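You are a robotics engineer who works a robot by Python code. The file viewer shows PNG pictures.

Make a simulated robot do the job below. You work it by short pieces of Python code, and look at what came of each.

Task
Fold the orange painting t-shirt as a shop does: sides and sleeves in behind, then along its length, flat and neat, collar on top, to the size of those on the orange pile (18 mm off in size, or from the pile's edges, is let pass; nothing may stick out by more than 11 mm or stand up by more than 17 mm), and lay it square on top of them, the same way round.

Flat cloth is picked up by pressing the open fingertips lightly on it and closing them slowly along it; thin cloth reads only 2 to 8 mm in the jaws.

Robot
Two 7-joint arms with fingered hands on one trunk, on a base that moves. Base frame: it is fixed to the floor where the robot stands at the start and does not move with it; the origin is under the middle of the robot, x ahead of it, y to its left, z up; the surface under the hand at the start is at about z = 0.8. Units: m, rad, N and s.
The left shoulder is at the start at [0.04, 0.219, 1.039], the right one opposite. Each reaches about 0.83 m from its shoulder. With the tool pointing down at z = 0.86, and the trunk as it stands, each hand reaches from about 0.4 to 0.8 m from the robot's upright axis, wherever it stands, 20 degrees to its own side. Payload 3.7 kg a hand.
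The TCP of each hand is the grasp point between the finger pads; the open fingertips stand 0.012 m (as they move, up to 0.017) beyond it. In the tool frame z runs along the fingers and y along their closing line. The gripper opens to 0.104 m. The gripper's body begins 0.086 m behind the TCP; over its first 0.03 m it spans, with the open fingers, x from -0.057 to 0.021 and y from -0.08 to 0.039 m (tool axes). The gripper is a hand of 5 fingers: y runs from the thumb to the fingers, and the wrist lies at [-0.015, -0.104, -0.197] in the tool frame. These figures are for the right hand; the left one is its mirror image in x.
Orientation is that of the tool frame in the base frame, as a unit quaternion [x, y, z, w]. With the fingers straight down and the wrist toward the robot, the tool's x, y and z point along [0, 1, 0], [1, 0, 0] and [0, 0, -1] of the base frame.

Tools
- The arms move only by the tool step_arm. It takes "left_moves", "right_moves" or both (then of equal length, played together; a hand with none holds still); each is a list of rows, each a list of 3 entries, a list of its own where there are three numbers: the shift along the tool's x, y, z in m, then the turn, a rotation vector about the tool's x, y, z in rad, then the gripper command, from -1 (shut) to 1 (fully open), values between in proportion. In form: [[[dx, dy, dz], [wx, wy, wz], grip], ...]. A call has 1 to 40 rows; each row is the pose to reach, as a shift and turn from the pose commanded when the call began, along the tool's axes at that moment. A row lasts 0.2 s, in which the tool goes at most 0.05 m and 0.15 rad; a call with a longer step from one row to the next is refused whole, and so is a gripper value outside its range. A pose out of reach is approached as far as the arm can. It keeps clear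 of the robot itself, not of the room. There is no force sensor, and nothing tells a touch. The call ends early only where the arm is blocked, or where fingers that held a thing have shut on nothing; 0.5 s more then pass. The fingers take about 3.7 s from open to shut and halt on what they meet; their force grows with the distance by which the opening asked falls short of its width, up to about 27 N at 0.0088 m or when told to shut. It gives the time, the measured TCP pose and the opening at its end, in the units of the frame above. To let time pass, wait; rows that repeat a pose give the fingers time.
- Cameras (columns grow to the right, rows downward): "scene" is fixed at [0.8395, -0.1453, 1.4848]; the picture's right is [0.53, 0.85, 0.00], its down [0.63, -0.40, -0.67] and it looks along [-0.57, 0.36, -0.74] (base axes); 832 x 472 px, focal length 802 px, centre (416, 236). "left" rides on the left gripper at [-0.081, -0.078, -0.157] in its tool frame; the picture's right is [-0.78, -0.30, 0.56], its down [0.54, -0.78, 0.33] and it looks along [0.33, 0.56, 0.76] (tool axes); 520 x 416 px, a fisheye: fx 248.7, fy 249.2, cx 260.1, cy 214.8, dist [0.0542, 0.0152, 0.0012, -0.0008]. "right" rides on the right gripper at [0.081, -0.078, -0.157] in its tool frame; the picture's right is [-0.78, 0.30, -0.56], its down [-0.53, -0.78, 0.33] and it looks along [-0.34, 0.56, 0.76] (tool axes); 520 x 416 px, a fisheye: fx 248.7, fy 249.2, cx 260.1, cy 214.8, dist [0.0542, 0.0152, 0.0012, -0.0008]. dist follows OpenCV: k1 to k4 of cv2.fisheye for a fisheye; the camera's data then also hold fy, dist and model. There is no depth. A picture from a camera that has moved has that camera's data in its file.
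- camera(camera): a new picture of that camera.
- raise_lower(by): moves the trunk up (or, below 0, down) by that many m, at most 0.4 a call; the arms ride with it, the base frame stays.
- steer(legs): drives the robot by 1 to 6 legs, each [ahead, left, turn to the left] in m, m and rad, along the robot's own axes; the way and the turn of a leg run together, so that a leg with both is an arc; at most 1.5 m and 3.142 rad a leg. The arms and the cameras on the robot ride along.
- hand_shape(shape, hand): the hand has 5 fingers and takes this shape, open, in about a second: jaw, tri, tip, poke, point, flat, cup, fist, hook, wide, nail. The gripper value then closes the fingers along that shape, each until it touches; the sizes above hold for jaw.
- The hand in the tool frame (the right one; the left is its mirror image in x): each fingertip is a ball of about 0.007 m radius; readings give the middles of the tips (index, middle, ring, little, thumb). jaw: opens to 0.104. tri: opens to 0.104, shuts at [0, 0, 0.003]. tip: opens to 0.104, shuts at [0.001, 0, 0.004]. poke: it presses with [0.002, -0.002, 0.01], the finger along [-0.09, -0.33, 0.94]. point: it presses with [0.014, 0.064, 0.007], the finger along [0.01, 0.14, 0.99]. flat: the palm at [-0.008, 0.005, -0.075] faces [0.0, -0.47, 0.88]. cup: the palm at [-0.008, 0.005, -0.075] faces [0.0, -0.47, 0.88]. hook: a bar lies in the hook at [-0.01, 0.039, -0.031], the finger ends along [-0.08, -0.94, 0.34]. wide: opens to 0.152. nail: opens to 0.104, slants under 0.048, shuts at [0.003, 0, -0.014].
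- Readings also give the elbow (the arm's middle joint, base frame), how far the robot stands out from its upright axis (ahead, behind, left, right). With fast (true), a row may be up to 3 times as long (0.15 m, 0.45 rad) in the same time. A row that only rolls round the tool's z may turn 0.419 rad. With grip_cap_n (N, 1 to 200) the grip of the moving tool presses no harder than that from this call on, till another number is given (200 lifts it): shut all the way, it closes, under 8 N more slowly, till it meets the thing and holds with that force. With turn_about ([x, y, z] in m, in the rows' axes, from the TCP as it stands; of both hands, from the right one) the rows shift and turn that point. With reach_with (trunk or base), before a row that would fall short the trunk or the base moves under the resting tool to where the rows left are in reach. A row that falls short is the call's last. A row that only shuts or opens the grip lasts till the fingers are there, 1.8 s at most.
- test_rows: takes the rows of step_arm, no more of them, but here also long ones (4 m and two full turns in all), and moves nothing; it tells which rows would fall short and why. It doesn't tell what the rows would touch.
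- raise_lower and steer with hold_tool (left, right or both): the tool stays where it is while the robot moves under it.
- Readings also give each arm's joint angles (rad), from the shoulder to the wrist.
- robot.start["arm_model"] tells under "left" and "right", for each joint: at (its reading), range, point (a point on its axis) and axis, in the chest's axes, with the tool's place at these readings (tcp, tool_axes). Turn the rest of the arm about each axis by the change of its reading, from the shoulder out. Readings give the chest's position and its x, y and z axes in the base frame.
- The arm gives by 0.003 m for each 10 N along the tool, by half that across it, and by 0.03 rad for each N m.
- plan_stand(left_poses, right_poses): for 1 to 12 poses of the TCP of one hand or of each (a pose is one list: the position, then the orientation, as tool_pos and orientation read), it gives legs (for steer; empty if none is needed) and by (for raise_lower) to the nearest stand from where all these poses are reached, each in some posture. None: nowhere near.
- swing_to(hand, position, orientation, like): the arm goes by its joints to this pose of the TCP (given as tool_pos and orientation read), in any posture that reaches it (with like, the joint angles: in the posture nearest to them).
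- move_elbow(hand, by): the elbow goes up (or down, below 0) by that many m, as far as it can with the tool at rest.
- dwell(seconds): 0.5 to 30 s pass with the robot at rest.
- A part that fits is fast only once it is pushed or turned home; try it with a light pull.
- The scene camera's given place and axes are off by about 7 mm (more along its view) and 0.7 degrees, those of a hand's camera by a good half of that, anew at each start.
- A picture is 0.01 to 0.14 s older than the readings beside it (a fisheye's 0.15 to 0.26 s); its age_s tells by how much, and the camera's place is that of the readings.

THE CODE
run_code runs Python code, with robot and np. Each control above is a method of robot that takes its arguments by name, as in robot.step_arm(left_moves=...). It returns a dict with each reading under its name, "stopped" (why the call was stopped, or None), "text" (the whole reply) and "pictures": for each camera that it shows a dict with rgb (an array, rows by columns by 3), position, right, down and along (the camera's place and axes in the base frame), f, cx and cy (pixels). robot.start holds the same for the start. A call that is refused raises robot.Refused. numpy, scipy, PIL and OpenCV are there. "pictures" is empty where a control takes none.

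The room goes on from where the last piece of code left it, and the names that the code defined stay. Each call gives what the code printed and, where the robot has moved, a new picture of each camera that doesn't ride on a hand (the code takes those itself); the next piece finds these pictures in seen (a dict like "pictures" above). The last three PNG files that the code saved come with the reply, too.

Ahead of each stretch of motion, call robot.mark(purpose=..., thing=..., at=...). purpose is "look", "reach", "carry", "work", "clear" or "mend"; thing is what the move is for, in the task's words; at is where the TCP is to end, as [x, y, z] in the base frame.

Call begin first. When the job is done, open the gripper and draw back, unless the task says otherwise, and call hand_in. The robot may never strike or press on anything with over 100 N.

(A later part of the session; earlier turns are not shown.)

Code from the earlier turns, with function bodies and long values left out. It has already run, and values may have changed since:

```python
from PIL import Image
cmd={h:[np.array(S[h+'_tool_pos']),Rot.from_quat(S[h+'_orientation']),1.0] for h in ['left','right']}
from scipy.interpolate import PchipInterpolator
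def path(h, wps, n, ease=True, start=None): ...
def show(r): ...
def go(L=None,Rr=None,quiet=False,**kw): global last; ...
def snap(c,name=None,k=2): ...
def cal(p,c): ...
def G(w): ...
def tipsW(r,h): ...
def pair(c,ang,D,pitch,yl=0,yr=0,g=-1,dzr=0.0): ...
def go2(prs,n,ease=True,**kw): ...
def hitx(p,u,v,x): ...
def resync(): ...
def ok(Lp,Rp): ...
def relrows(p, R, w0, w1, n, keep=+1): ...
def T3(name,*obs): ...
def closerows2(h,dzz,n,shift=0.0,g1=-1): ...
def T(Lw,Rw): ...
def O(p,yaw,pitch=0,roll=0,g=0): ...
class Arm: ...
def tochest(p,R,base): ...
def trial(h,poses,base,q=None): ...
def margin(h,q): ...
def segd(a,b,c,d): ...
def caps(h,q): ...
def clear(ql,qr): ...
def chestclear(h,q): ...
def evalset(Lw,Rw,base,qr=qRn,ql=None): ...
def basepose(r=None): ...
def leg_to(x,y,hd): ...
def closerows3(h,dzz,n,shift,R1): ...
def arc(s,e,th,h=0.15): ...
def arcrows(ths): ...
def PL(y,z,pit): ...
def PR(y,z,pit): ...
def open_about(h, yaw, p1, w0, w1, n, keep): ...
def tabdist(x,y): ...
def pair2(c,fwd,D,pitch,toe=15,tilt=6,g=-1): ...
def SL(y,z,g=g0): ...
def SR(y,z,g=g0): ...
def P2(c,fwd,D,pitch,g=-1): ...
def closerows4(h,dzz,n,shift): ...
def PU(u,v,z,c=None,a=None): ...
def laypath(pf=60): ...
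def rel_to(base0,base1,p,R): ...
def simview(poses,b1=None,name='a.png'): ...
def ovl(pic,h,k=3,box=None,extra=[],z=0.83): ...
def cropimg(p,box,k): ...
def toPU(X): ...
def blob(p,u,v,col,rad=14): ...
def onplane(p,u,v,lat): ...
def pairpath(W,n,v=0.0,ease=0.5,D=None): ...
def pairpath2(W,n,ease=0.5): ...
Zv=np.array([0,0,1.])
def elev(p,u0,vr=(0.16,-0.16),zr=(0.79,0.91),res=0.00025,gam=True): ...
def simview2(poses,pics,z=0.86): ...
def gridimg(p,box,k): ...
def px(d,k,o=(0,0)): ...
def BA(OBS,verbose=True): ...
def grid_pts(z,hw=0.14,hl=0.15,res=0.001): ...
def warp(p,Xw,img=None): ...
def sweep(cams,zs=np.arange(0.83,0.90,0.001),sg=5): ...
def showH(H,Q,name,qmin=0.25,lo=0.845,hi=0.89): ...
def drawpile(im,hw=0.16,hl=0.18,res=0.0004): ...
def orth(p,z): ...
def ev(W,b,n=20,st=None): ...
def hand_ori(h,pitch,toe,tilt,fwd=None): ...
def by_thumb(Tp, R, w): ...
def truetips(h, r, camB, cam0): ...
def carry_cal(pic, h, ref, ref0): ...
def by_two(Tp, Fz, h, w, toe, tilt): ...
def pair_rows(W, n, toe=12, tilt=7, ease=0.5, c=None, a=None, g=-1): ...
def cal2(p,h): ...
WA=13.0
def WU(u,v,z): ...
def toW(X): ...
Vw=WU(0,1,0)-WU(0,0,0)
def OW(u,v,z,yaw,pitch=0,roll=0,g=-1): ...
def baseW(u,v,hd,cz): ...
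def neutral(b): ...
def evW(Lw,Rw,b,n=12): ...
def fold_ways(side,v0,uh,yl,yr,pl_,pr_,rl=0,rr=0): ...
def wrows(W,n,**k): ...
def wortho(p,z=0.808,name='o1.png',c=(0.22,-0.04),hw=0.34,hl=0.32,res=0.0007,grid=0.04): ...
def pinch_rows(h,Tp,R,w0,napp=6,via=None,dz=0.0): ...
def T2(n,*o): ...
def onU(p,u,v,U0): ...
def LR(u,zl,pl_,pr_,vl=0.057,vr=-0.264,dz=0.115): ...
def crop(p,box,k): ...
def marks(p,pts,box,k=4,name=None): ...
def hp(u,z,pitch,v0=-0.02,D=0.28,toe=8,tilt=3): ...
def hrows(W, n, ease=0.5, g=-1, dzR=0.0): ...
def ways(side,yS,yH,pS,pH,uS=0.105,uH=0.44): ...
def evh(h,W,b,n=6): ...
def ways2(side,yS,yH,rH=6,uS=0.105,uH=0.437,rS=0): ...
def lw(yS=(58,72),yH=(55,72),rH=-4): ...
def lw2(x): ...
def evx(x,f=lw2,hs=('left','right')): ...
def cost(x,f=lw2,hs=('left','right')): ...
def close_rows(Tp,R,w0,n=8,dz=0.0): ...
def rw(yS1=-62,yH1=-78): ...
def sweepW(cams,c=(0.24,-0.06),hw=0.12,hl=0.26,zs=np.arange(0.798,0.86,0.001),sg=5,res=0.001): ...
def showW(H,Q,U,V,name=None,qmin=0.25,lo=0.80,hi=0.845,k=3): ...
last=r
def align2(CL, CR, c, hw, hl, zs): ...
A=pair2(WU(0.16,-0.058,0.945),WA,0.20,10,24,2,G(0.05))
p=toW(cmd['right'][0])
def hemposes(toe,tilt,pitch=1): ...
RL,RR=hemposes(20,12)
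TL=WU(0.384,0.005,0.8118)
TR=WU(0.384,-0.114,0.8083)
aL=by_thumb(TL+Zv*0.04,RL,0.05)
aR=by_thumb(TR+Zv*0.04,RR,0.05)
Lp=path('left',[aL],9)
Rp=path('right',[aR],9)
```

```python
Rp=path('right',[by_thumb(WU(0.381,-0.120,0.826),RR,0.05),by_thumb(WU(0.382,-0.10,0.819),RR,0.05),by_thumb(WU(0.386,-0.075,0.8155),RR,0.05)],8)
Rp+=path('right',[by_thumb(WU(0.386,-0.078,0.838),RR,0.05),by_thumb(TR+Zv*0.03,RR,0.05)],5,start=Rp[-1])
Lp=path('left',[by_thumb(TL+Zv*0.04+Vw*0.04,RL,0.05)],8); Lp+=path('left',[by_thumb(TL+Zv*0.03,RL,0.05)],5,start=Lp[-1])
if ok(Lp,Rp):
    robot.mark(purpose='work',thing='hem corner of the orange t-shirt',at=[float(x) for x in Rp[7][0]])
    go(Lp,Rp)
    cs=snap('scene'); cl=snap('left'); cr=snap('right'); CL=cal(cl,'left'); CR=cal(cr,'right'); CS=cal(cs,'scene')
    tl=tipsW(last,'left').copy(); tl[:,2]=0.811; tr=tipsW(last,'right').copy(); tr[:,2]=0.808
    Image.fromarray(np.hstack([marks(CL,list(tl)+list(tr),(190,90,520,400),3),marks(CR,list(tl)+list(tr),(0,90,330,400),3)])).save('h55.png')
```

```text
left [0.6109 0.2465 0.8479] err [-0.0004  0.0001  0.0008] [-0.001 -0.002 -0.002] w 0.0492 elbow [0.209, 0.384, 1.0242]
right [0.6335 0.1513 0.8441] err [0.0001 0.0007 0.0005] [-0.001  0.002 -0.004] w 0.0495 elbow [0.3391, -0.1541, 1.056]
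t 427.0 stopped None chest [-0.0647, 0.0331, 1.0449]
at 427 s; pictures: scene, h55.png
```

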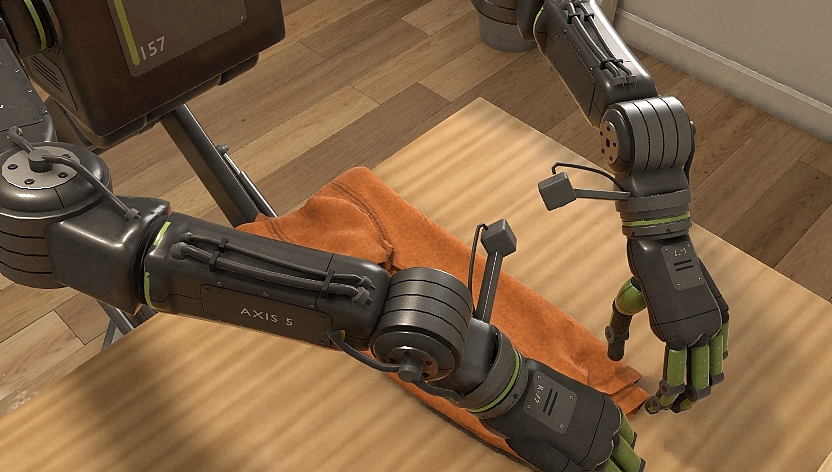

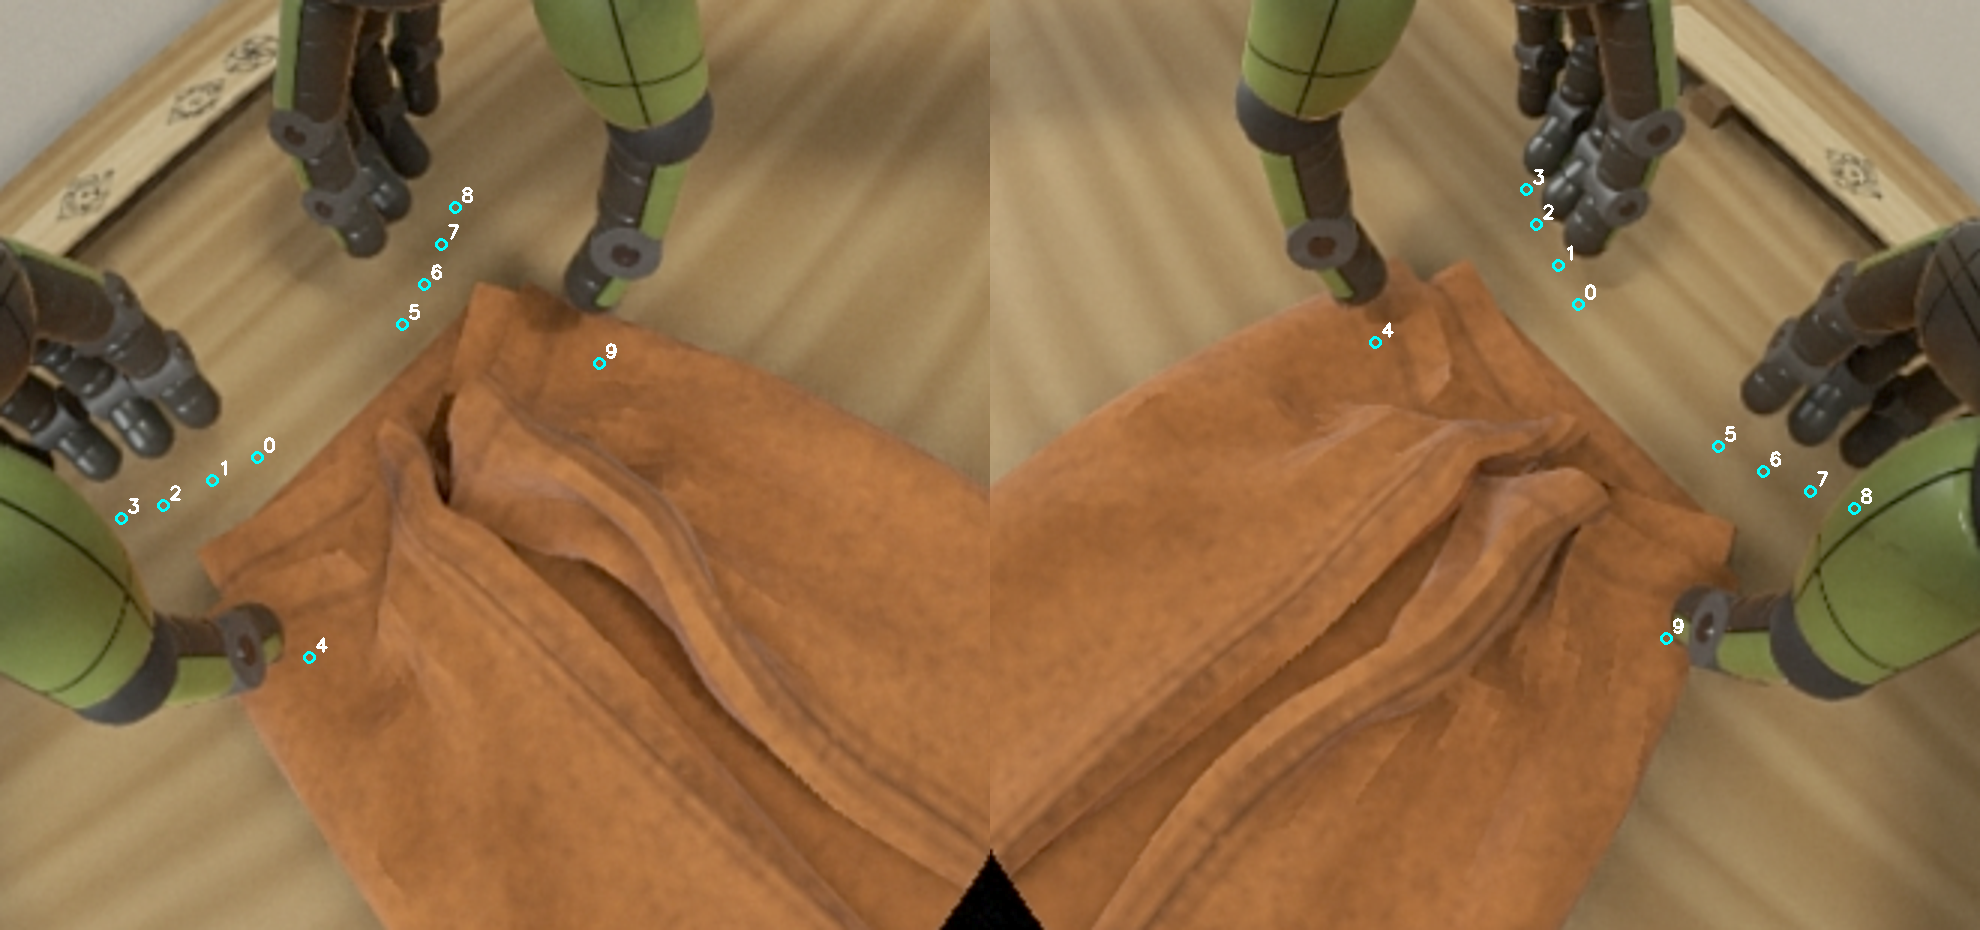

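```python
TL=WU(0.388,0.004,0.8116); TR=WU(0.389,-0.112,0.808)
Lp=path('left',[by_thumb(TL,RL,0.048)],3)+close_rows(TL,RL,0.048); Rp=path('right',[by_thumb(TR,RR,0.048)],3)+close_rows(TR,RR,0.048)
if ok(Lp,Rp):
    robot.mark(purpose='reach',thing='hem of the orange t-shirt',at=[float(x) for x in Lp[-1][0]])
    go(Lp,Rp); print(last['left_fingertips'],last['right_fingertips'])
    cl=snap('left'); cr=snap('right')
    Image.fromarray(np.hstack([crop(cl,(190,90,520,400),3),crop(cr,(0,90,330,400),3)])).save('h56.png')
```

```text
left [0.5908 0.2479 0.8171] err [-0.0008 -0.0012  0.0023] [-0.003 -0.002  0.   ] w 0.0053 elbow [0.1961, 0.4069, 1.006]
right [0.6174 0.1403 0.8139] err [-0.0003 -0.0005  0.0027] [-0.    -0.001 -0.004] w 0.0 elbow [0.34, -0.1758, 1.0471]
t 430.6 stopped None chest [-0.0657, 0.0326, 1.045]
[[-0.0024, 0.012, 0.0035], [0.0124, 0.0076, 0.0022], [0.0275, 0.0045, -0.0003], [0.0436, 0.0074, -0.0111], [0.002, 0.0015, -0.0016]] [[0.0074, -0.0021, 0.003], [-0.01, 0.0059, 0.0051], [-0.0276, 0.0002, 0.0017], [-0.043, 0.0013, -0.0119], [0.0006, 0.0034, 0.0001]]
at 431 s; pictures: scene, h56.png
```

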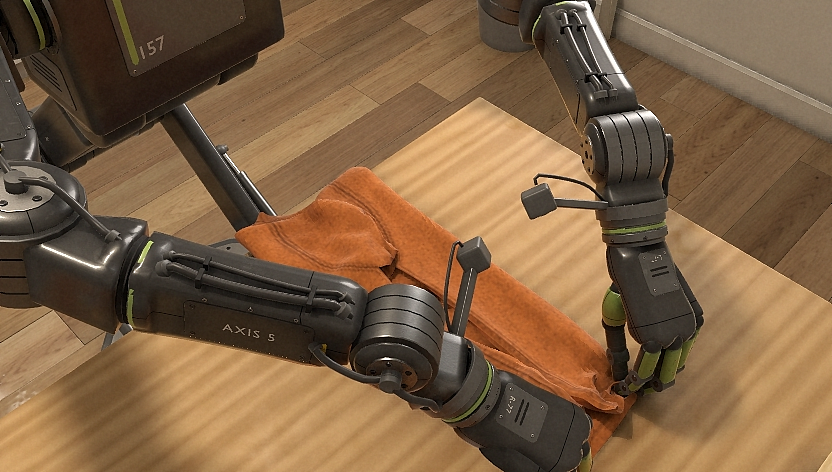

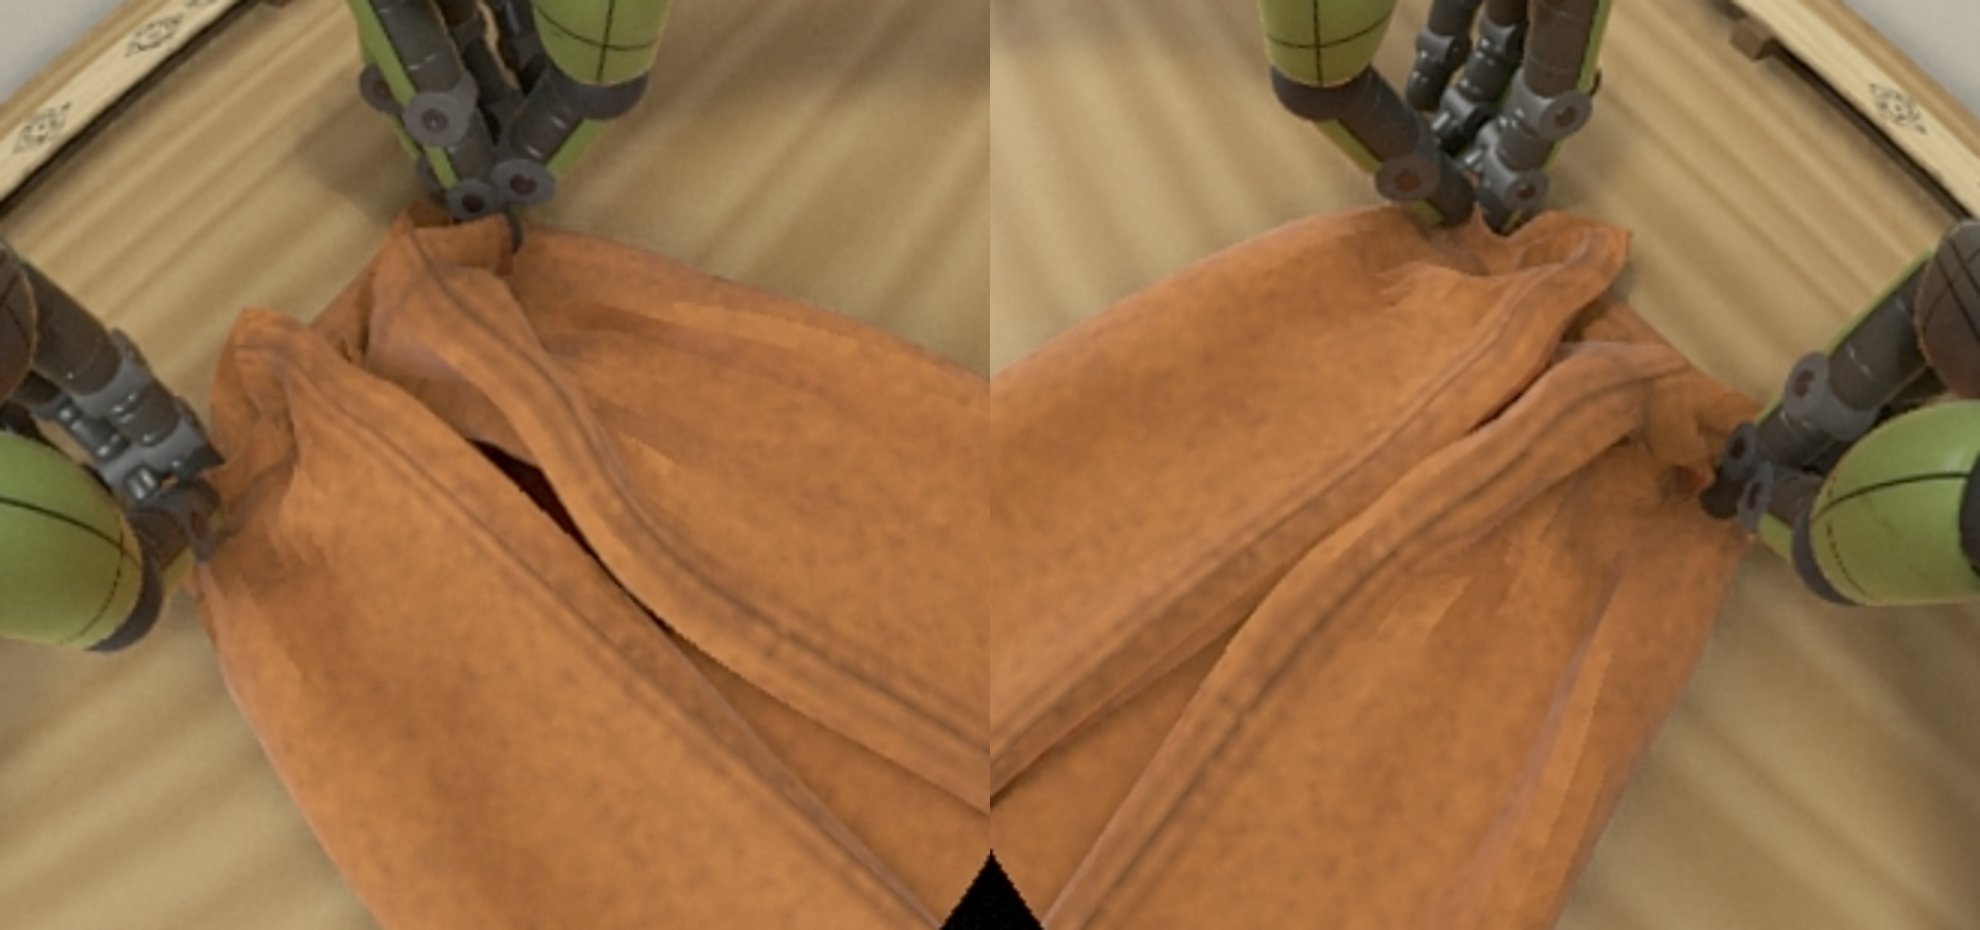

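```python
pl=toW(cmd['left'][0]); pr=toW(cmd['right'][0]); print(pl,pr); D1=float(pl[1]-pr[1]); vc=float((pl[1]+pr[1])/2); u0=float((pl[0]+pr[0])/2)
def frows(W,n,ease=0.5,g=-1,dzR=-0.0035):
    # rows: u,v,z,pitch,toe,tilt,D
    W=np.array(W,float); d=np.linalg.norm(np.diff(W[:,:3],axis=0),axis=1)+np.abs(np.diff(W[:,3]))*0.002+1e-4
    s=np.r_[0,np.cumsum(d)]/d.sum(); t=np.arange(1,n+1)/n; t=(1-ease)*t+ease*t*t*(3-2*t)
    F=PchipInterpolator(s,W)(t); PP=[pair2(WU(*x[:3]),WA,x[6],x[3],x[4],x[5],g) for x in F]
    return [p[0] for p in PP],[(p[1][0]+Zv*dzR,p[1][1],p[1][2]) for p in PP]
Lp,Rp=frows([[u0,vc,0.815,1,20,12,D1],[u0-0.006,vc,0.845,5,20,12,D1],[u0-0.022,vc,0.885,10,19,12,D1+0.002]],6)
if ok(Lp,Rp):
    robot.mark(purpose='work',thing='hem of the orange t-shirt',at=[float(x) for x in WU(0.0,0.0,0.835)])
    go(Lp,Rp)
    cl=snap('left'); cr=snap('right'); cs=snap('scene')
    Image.fromarray(np.hstack([crop(cl,(190,90,520,416),3),crop(cr,(0,90,330,416),3)])).save('h57.png')
    Image.fromarray(crop(cs,(432,222,732,472),4)).save('s57.png')
```

```text
[0.39593294 0.00167614 0.81478874] [ 0.39693294 -0.10967614  0.81118874]
left [0.5696 0.2452 0.8853] err [-0.0009 -0.      0.0003] [-0.001 -0.002  0.004] w 0.0 elbow [0.1711, 0.448, 1.0371]
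right [0.5957 0.135  0.8828] err [-0.0003  0.0002  0.0013] [-0.001  0.005 -0.   ] w 0.0 elbow [0.331, -0.2189, 1.1032]
t 432.6 stopped None chest [-0.0649, 0.0329, 1.0448]
at 433 s; pictures: scene, h57.png, s57.png
```

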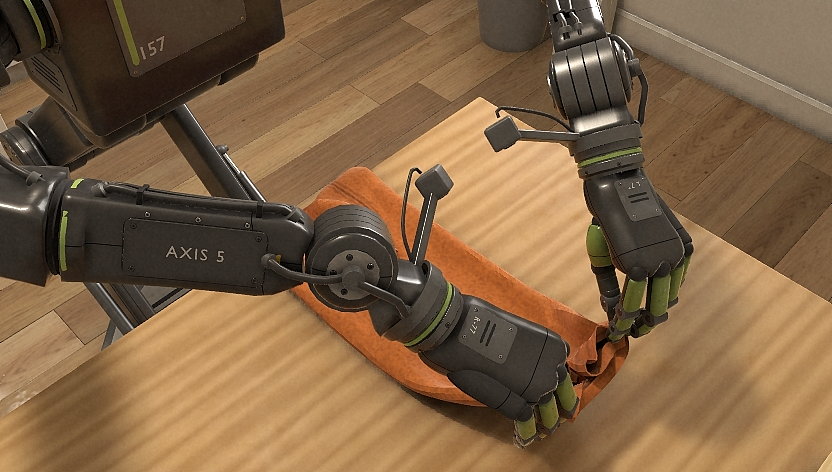

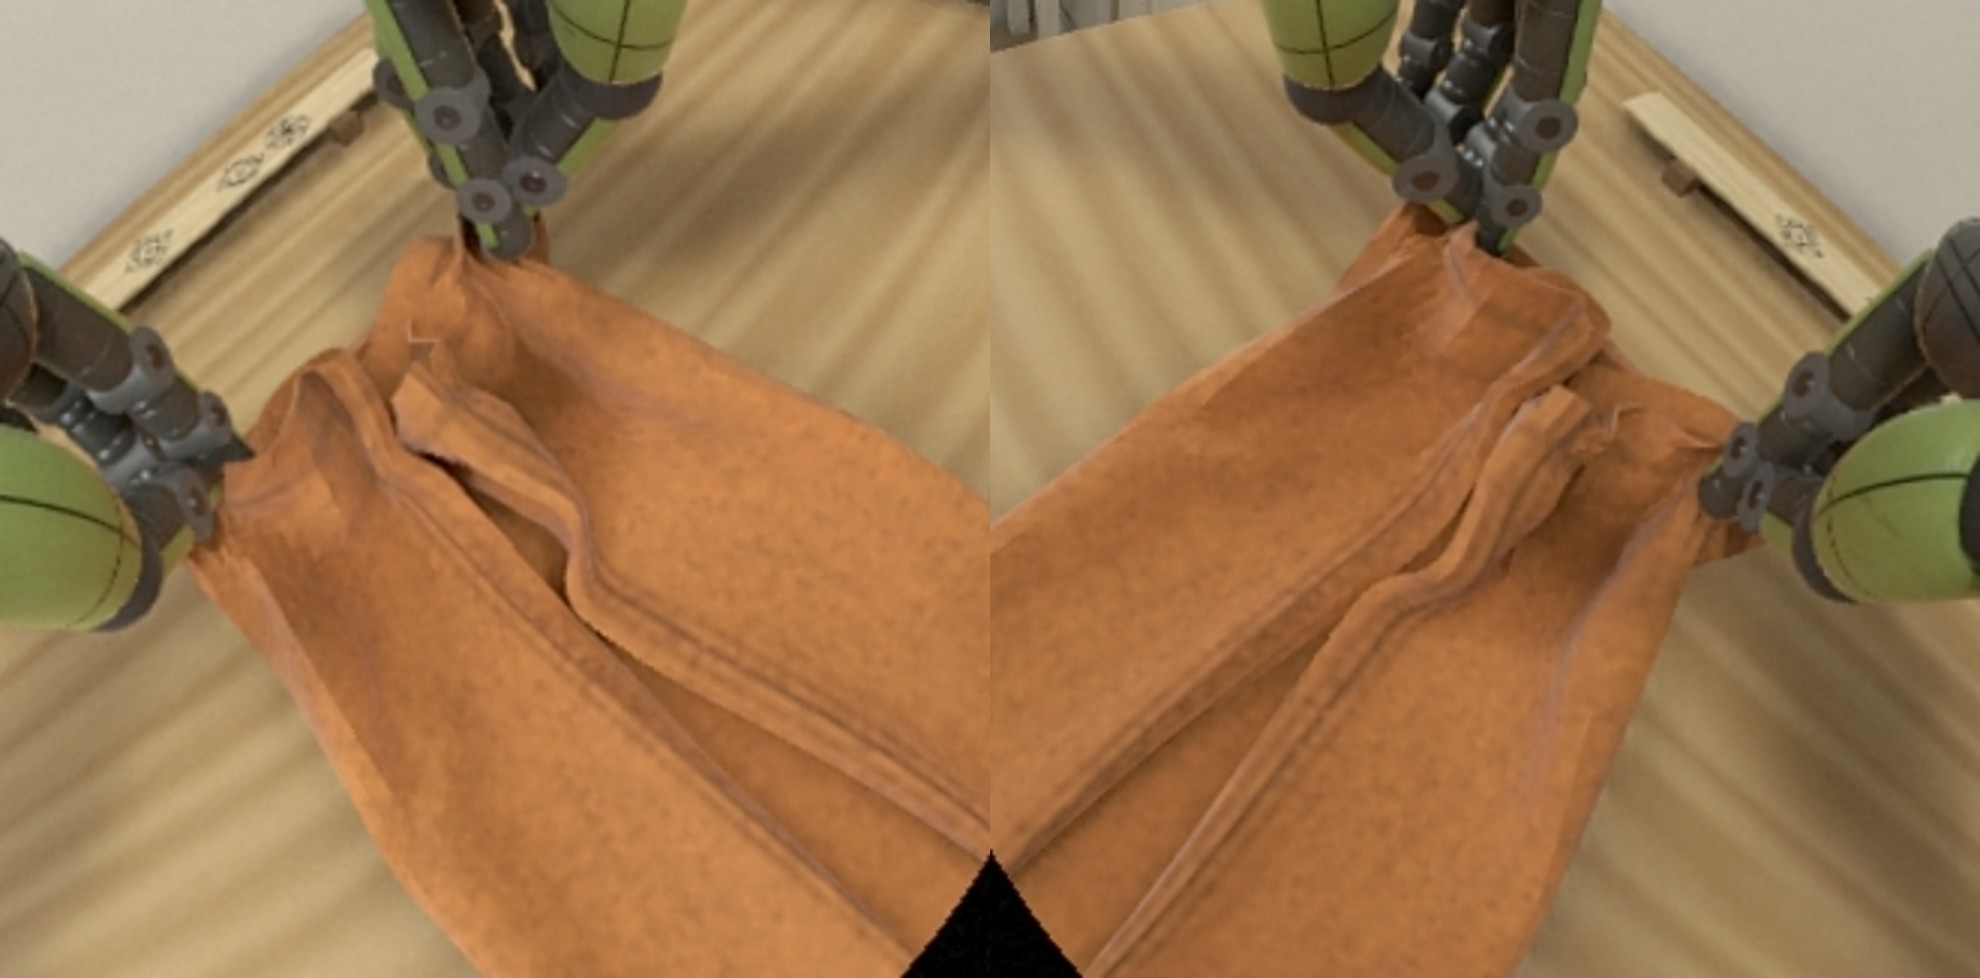

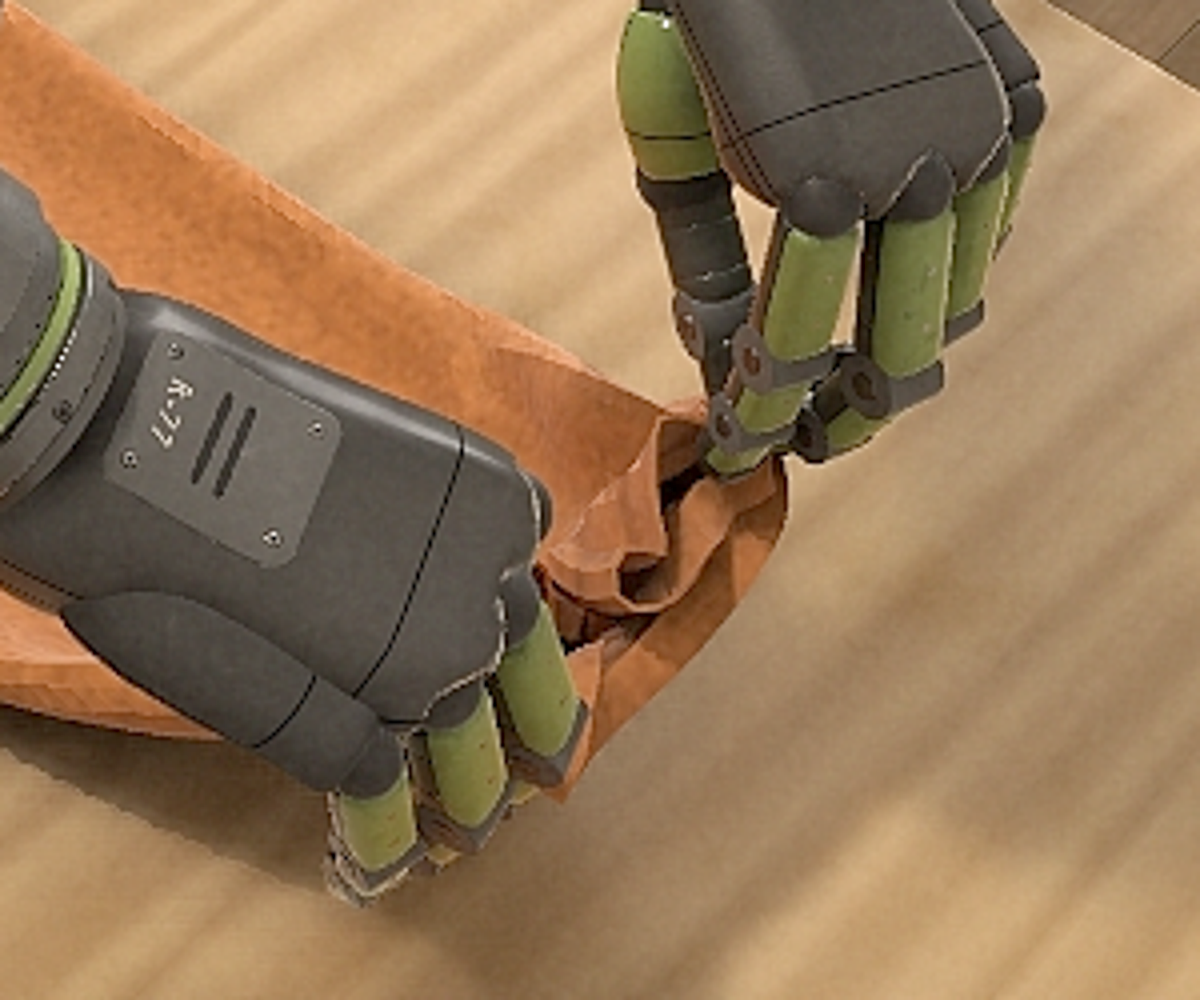

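```python
Lp,Rp=frows([[u0-0.022,vc,0.885,10,19,12,D1+0.002],[0.335,vc-0.001,0.94,19,17,11,0.128],[0.27,vc-0.002,0.98,30,14,9,0.142]],8)
if ok(Lp,Rp):
    go(Lp,Rp)
    b=baseW(-0.49,-0.058,0,1.04); leg=leg_to(b[0],b[1],b[2]); print(leg)
    r=robot.steer(legs=[leg]); last=r; print(r['stopped'],basepose(),toW(np.array([*basepose()[:2],0]))); resync(); show(r)
    print(toW(cmd['left'][0]),toW(cmd['right'][0]))
    cl=snap('left'); cr=snap('right'); cs=snap('scene'); CS=cal(cs,'scene'); CL=cal(cl,'left'); CR=cal(cr,'right')
    Image.fromarray(np.hstack([crop(cl,(0,0,520,416),2),crop(cr,(0,0,520,416),2)])).resize((1872,749)).save('h58.png')
    Image.fromarray(crop(cs,(180,50,620,420),3)).save('s58.png')
```

```text
left [0.4645 0.2334 0.9799] err [-0.0014 -0.0004 -0.0001] [ 0.001 -0.001  0.005] w 0.0 elbow [0.114, 0.506, 1.055]
right [0.4977 0.0951 0.9775] err [-0.0002 -0.0003  0.001 ] [ 0.002  0.004 -0.003] w 0.0 elbow [0.298, -0.3039, 1.1309]
t 435.5 stopped None chest [-0.0657, 0.0326, 1.0451]
[-0.19335783505746318, 0.0048617205112990525, -0.007107197240737172]
None (-0.2536, -0.0099, np.float64(13.349916626548183), 1.0452) [-0.4859131  -0.06055278  0.        ]
left [-0.0021 -0.0004  0.0013]
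right [-0.0024 -0.0006  0.0016]
left [0.2819 0.1906 0.9782] err [ 0.0021  0.0004 -0.0013] [0. 0. 0.] w 0.0 elbow [-0.0689, 0.4641, 1.055]
right [0.3133 0.0525 0.9752] err [ 0.0024  0.0006 -0.0016] [0. 0. 0.] w 0.0 elbow [0.11, -0.344, 1.13]
t 437.3 stopped None chest [-0.2511, -0.0069, 1.0452]
[0.07882501 0.01439804 0.97948179] [ 0.0780107  -0.12727187  0.97679224]
at 438 s; pictures: scene, h58.png, s58.png
```

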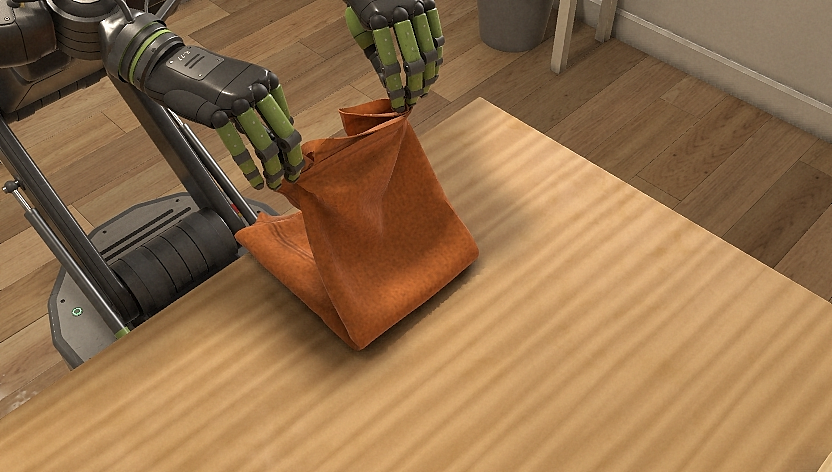

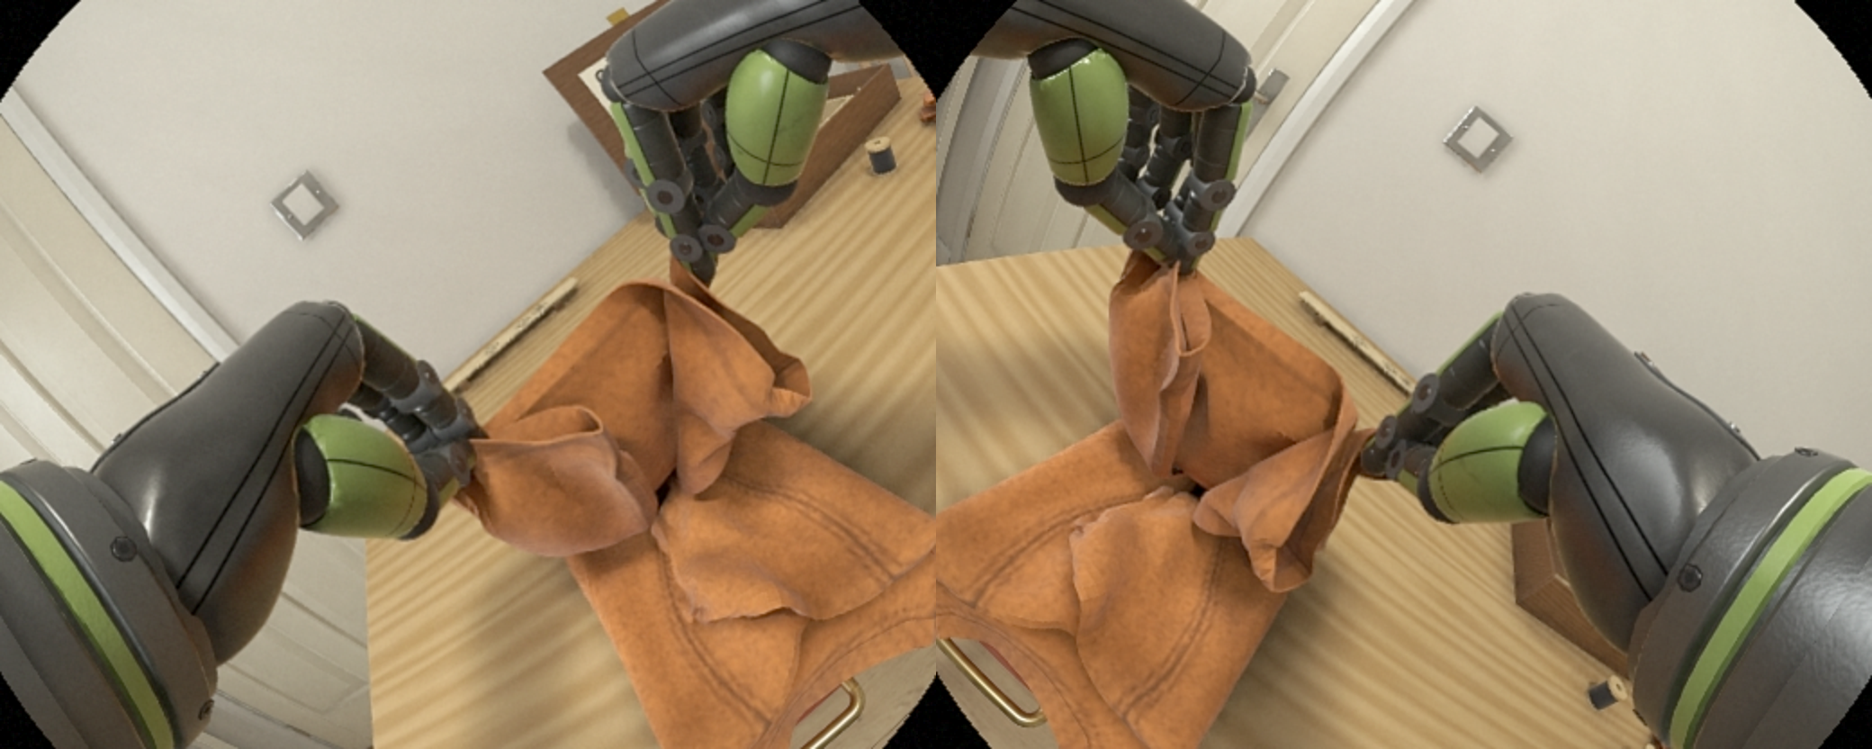

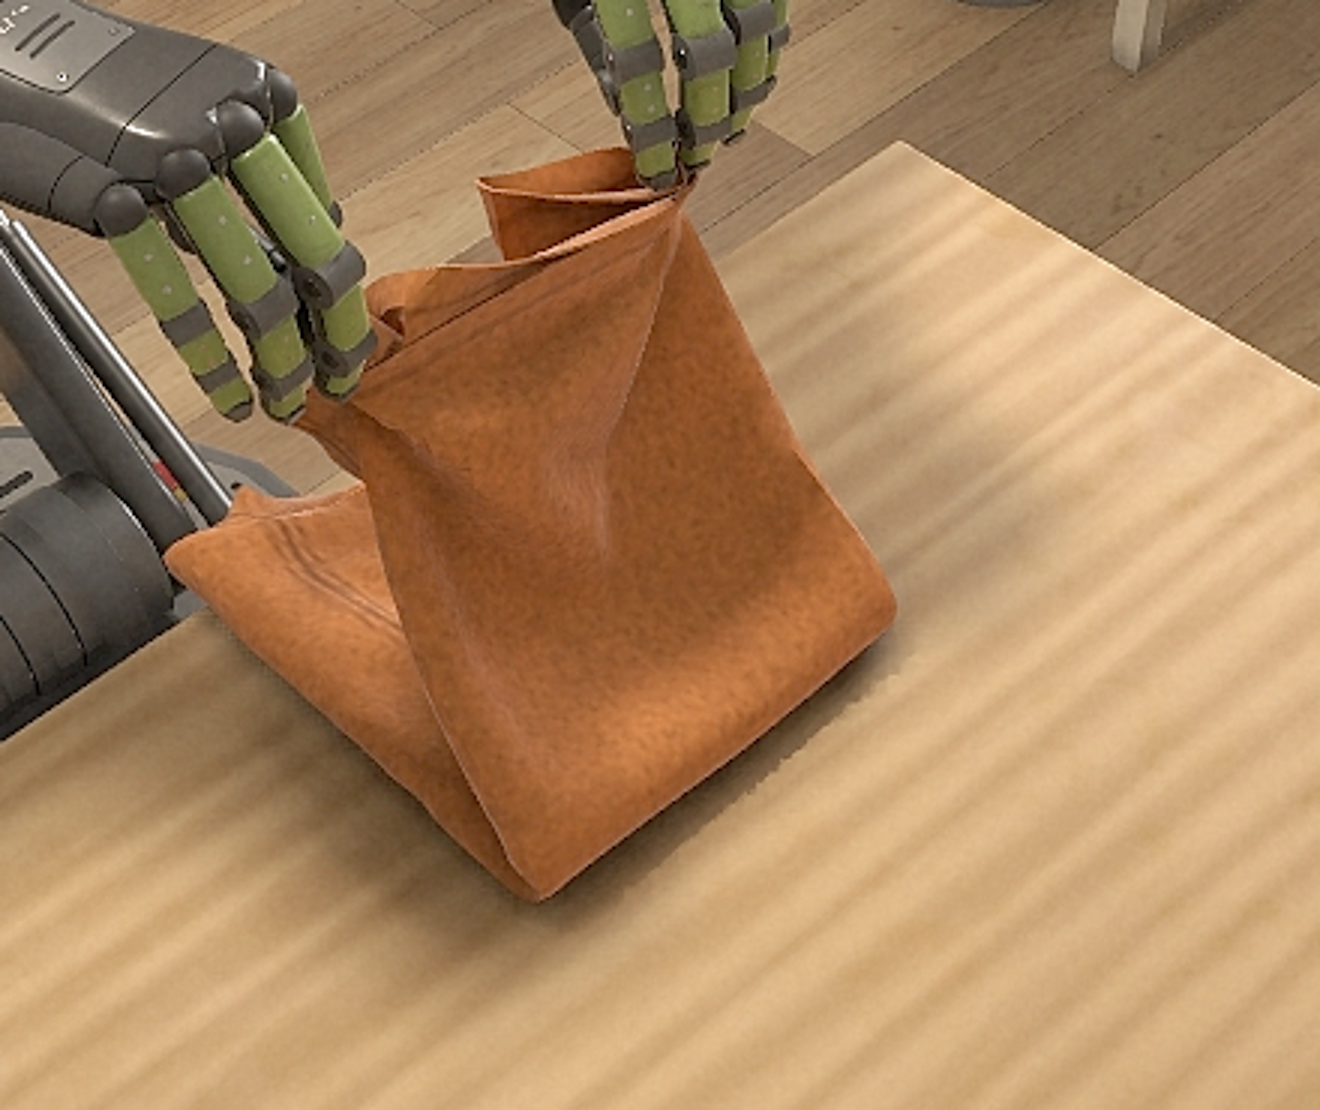

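```python
import inspect
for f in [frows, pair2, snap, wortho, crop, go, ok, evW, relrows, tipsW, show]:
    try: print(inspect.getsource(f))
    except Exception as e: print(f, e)
from PIL import Image
ps=snap('scene'); pl=snap('left'); pr=snap('right')
print(type(ps))
```

```text
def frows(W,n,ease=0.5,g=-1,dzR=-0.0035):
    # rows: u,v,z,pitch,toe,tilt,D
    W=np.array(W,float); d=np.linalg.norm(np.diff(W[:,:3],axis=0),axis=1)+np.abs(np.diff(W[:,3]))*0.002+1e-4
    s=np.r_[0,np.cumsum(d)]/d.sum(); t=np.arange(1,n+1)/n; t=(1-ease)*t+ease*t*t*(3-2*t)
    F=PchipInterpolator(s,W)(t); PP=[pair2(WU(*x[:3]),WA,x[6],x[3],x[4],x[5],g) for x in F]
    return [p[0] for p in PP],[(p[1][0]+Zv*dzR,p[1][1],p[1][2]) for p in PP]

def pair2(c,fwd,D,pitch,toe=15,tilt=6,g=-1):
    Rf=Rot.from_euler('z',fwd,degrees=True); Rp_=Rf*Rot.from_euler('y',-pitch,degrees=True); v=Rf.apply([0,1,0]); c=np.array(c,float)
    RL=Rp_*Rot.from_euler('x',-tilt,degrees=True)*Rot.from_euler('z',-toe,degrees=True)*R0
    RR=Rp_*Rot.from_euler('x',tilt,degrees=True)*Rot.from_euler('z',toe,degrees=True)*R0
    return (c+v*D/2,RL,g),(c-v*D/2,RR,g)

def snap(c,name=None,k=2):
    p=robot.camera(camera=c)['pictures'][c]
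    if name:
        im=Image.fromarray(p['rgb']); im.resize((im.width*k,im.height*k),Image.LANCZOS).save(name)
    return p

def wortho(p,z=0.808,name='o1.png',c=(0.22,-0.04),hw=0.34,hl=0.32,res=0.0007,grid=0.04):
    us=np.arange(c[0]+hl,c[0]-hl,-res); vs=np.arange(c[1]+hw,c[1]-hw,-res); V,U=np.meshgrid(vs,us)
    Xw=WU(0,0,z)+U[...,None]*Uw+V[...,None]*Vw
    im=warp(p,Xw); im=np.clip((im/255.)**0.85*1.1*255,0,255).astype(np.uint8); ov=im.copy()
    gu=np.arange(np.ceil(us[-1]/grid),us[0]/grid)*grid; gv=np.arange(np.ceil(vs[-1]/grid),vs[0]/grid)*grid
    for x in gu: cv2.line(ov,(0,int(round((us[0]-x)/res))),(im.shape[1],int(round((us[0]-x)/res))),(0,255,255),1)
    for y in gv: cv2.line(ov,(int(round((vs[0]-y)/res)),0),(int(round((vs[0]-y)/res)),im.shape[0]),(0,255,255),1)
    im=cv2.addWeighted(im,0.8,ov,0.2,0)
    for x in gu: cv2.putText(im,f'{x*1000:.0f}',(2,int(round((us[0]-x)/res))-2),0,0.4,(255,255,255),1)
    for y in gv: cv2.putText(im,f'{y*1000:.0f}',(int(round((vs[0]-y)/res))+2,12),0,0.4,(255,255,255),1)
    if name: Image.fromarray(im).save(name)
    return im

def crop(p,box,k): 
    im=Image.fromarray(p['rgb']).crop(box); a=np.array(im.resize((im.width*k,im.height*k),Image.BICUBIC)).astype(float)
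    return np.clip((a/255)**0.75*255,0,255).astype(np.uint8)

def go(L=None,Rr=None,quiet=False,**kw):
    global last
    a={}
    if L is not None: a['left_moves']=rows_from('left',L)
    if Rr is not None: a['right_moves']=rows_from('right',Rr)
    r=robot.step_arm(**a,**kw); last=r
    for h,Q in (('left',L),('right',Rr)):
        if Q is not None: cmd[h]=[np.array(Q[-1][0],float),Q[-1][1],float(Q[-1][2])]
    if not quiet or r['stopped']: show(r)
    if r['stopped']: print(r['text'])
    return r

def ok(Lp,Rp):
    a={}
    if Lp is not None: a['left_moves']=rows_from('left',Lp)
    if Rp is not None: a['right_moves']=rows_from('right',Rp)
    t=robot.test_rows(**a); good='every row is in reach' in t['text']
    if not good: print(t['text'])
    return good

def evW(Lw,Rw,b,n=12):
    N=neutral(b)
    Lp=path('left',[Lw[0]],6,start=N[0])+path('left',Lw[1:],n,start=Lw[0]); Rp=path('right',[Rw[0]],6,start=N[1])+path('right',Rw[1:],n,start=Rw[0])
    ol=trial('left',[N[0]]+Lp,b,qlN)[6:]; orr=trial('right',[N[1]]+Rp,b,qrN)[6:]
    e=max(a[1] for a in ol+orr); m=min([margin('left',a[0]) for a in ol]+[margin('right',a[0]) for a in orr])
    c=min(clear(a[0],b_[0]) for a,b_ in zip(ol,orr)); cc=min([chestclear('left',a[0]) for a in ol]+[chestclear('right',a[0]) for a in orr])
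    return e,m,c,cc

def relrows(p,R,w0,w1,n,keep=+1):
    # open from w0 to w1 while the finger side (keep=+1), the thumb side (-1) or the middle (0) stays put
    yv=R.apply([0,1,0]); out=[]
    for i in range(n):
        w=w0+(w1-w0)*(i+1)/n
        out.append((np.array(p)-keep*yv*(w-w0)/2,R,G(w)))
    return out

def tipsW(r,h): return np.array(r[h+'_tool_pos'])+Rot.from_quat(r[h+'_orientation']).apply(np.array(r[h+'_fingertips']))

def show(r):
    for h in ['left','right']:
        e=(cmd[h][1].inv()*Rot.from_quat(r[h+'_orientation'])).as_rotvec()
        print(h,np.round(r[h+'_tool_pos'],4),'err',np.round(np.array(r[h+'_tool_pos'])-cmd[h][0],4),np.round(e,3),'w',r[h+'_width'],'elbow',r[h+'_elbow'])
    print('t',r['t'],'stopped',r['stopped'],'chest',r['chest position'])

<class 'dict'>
at 438 s; pictures: none, as the robot has not moved
```

```python
Image.fromarray(crop(ps,(200,60,700,472),2)).save('a.png')
Image.fromarray(crop(pl,(0,0,520,416),2)).save('b.png')
Image.fromarray(crop(pr,(0,0,520,416),2)).save('c.png')
print(toW(cmd['left'][0]),toW(cmd['right'][0]))
```

```text
[0.07882501 0.01439804 0.97948179] [ 0.0780107  -0.12727187  0.97679224]
at 438 s; pictures: a.png, b.png, c.png
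```

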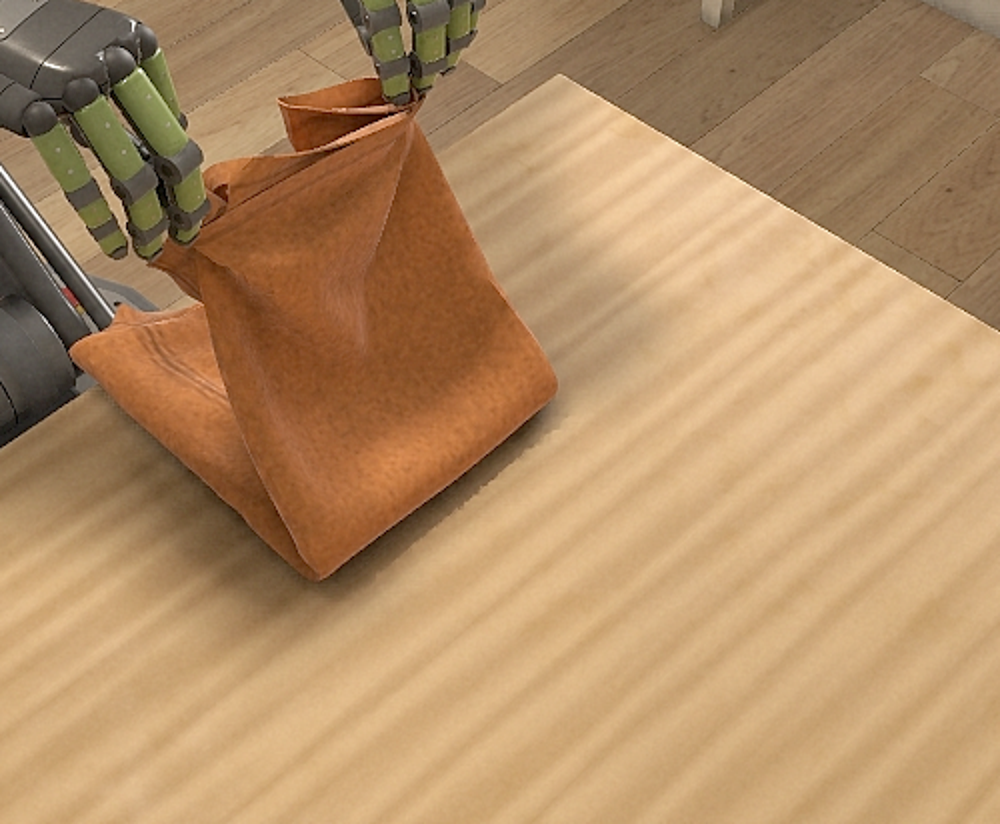

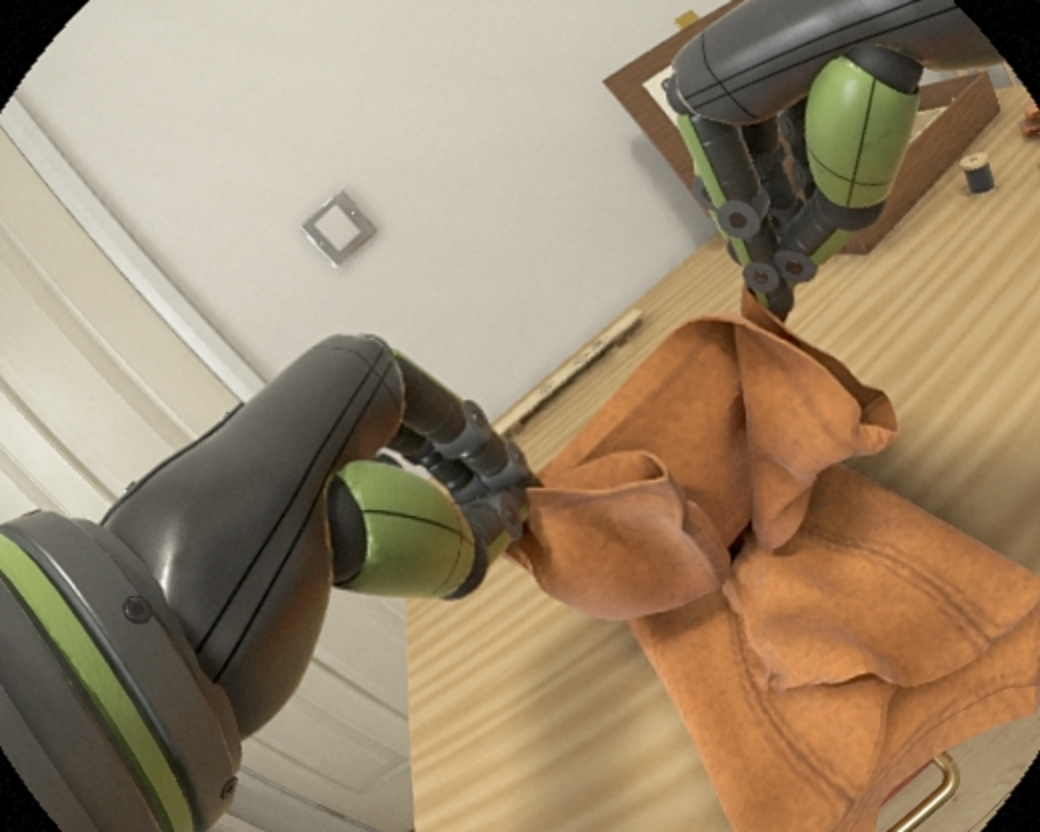

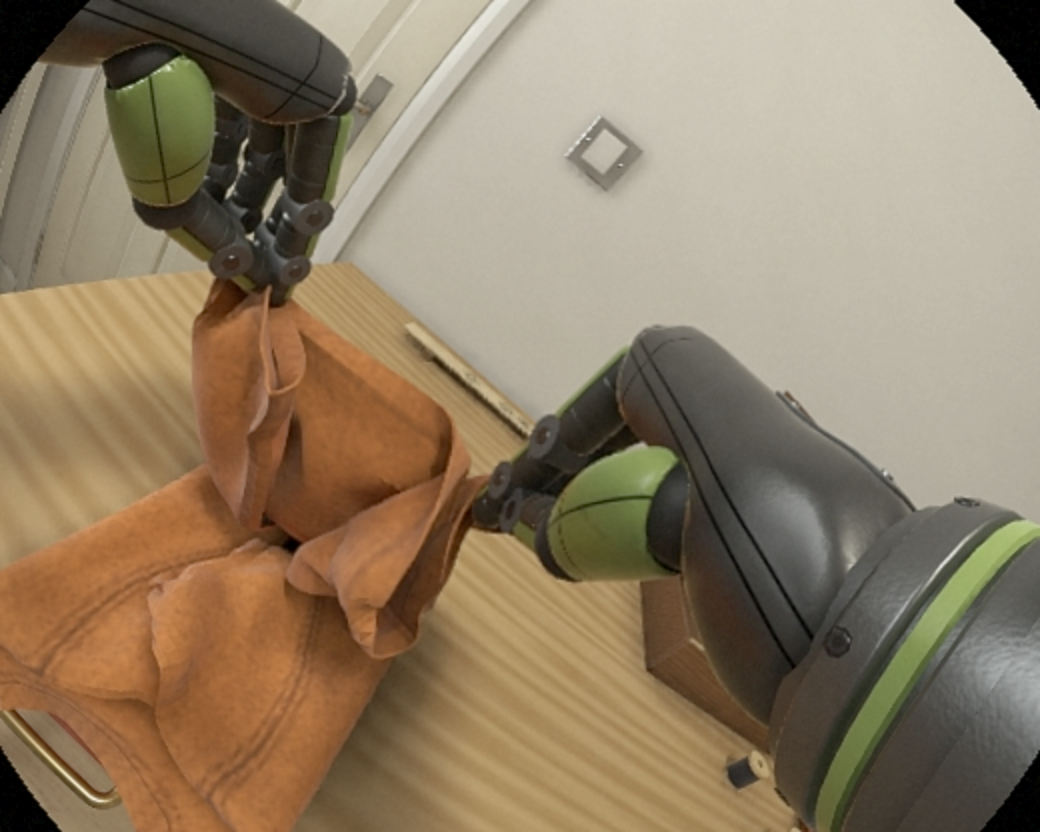

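```python
CS=cal(ps,'scene'); CL=cal(pl,'left'); CR=cal(pr,'right')
Image.fromarray(crop(pl,(240,120,500,360),4)).save('b.png')
Image.fromarray(crop(pr,(60,120,300,360),4)).save('c.png')
Image.fromarray(crop(ps,(240,70,440,240),5)).save('a.png')
```

```text
at 438 s; pictures: b.png, c.png, a.png
```

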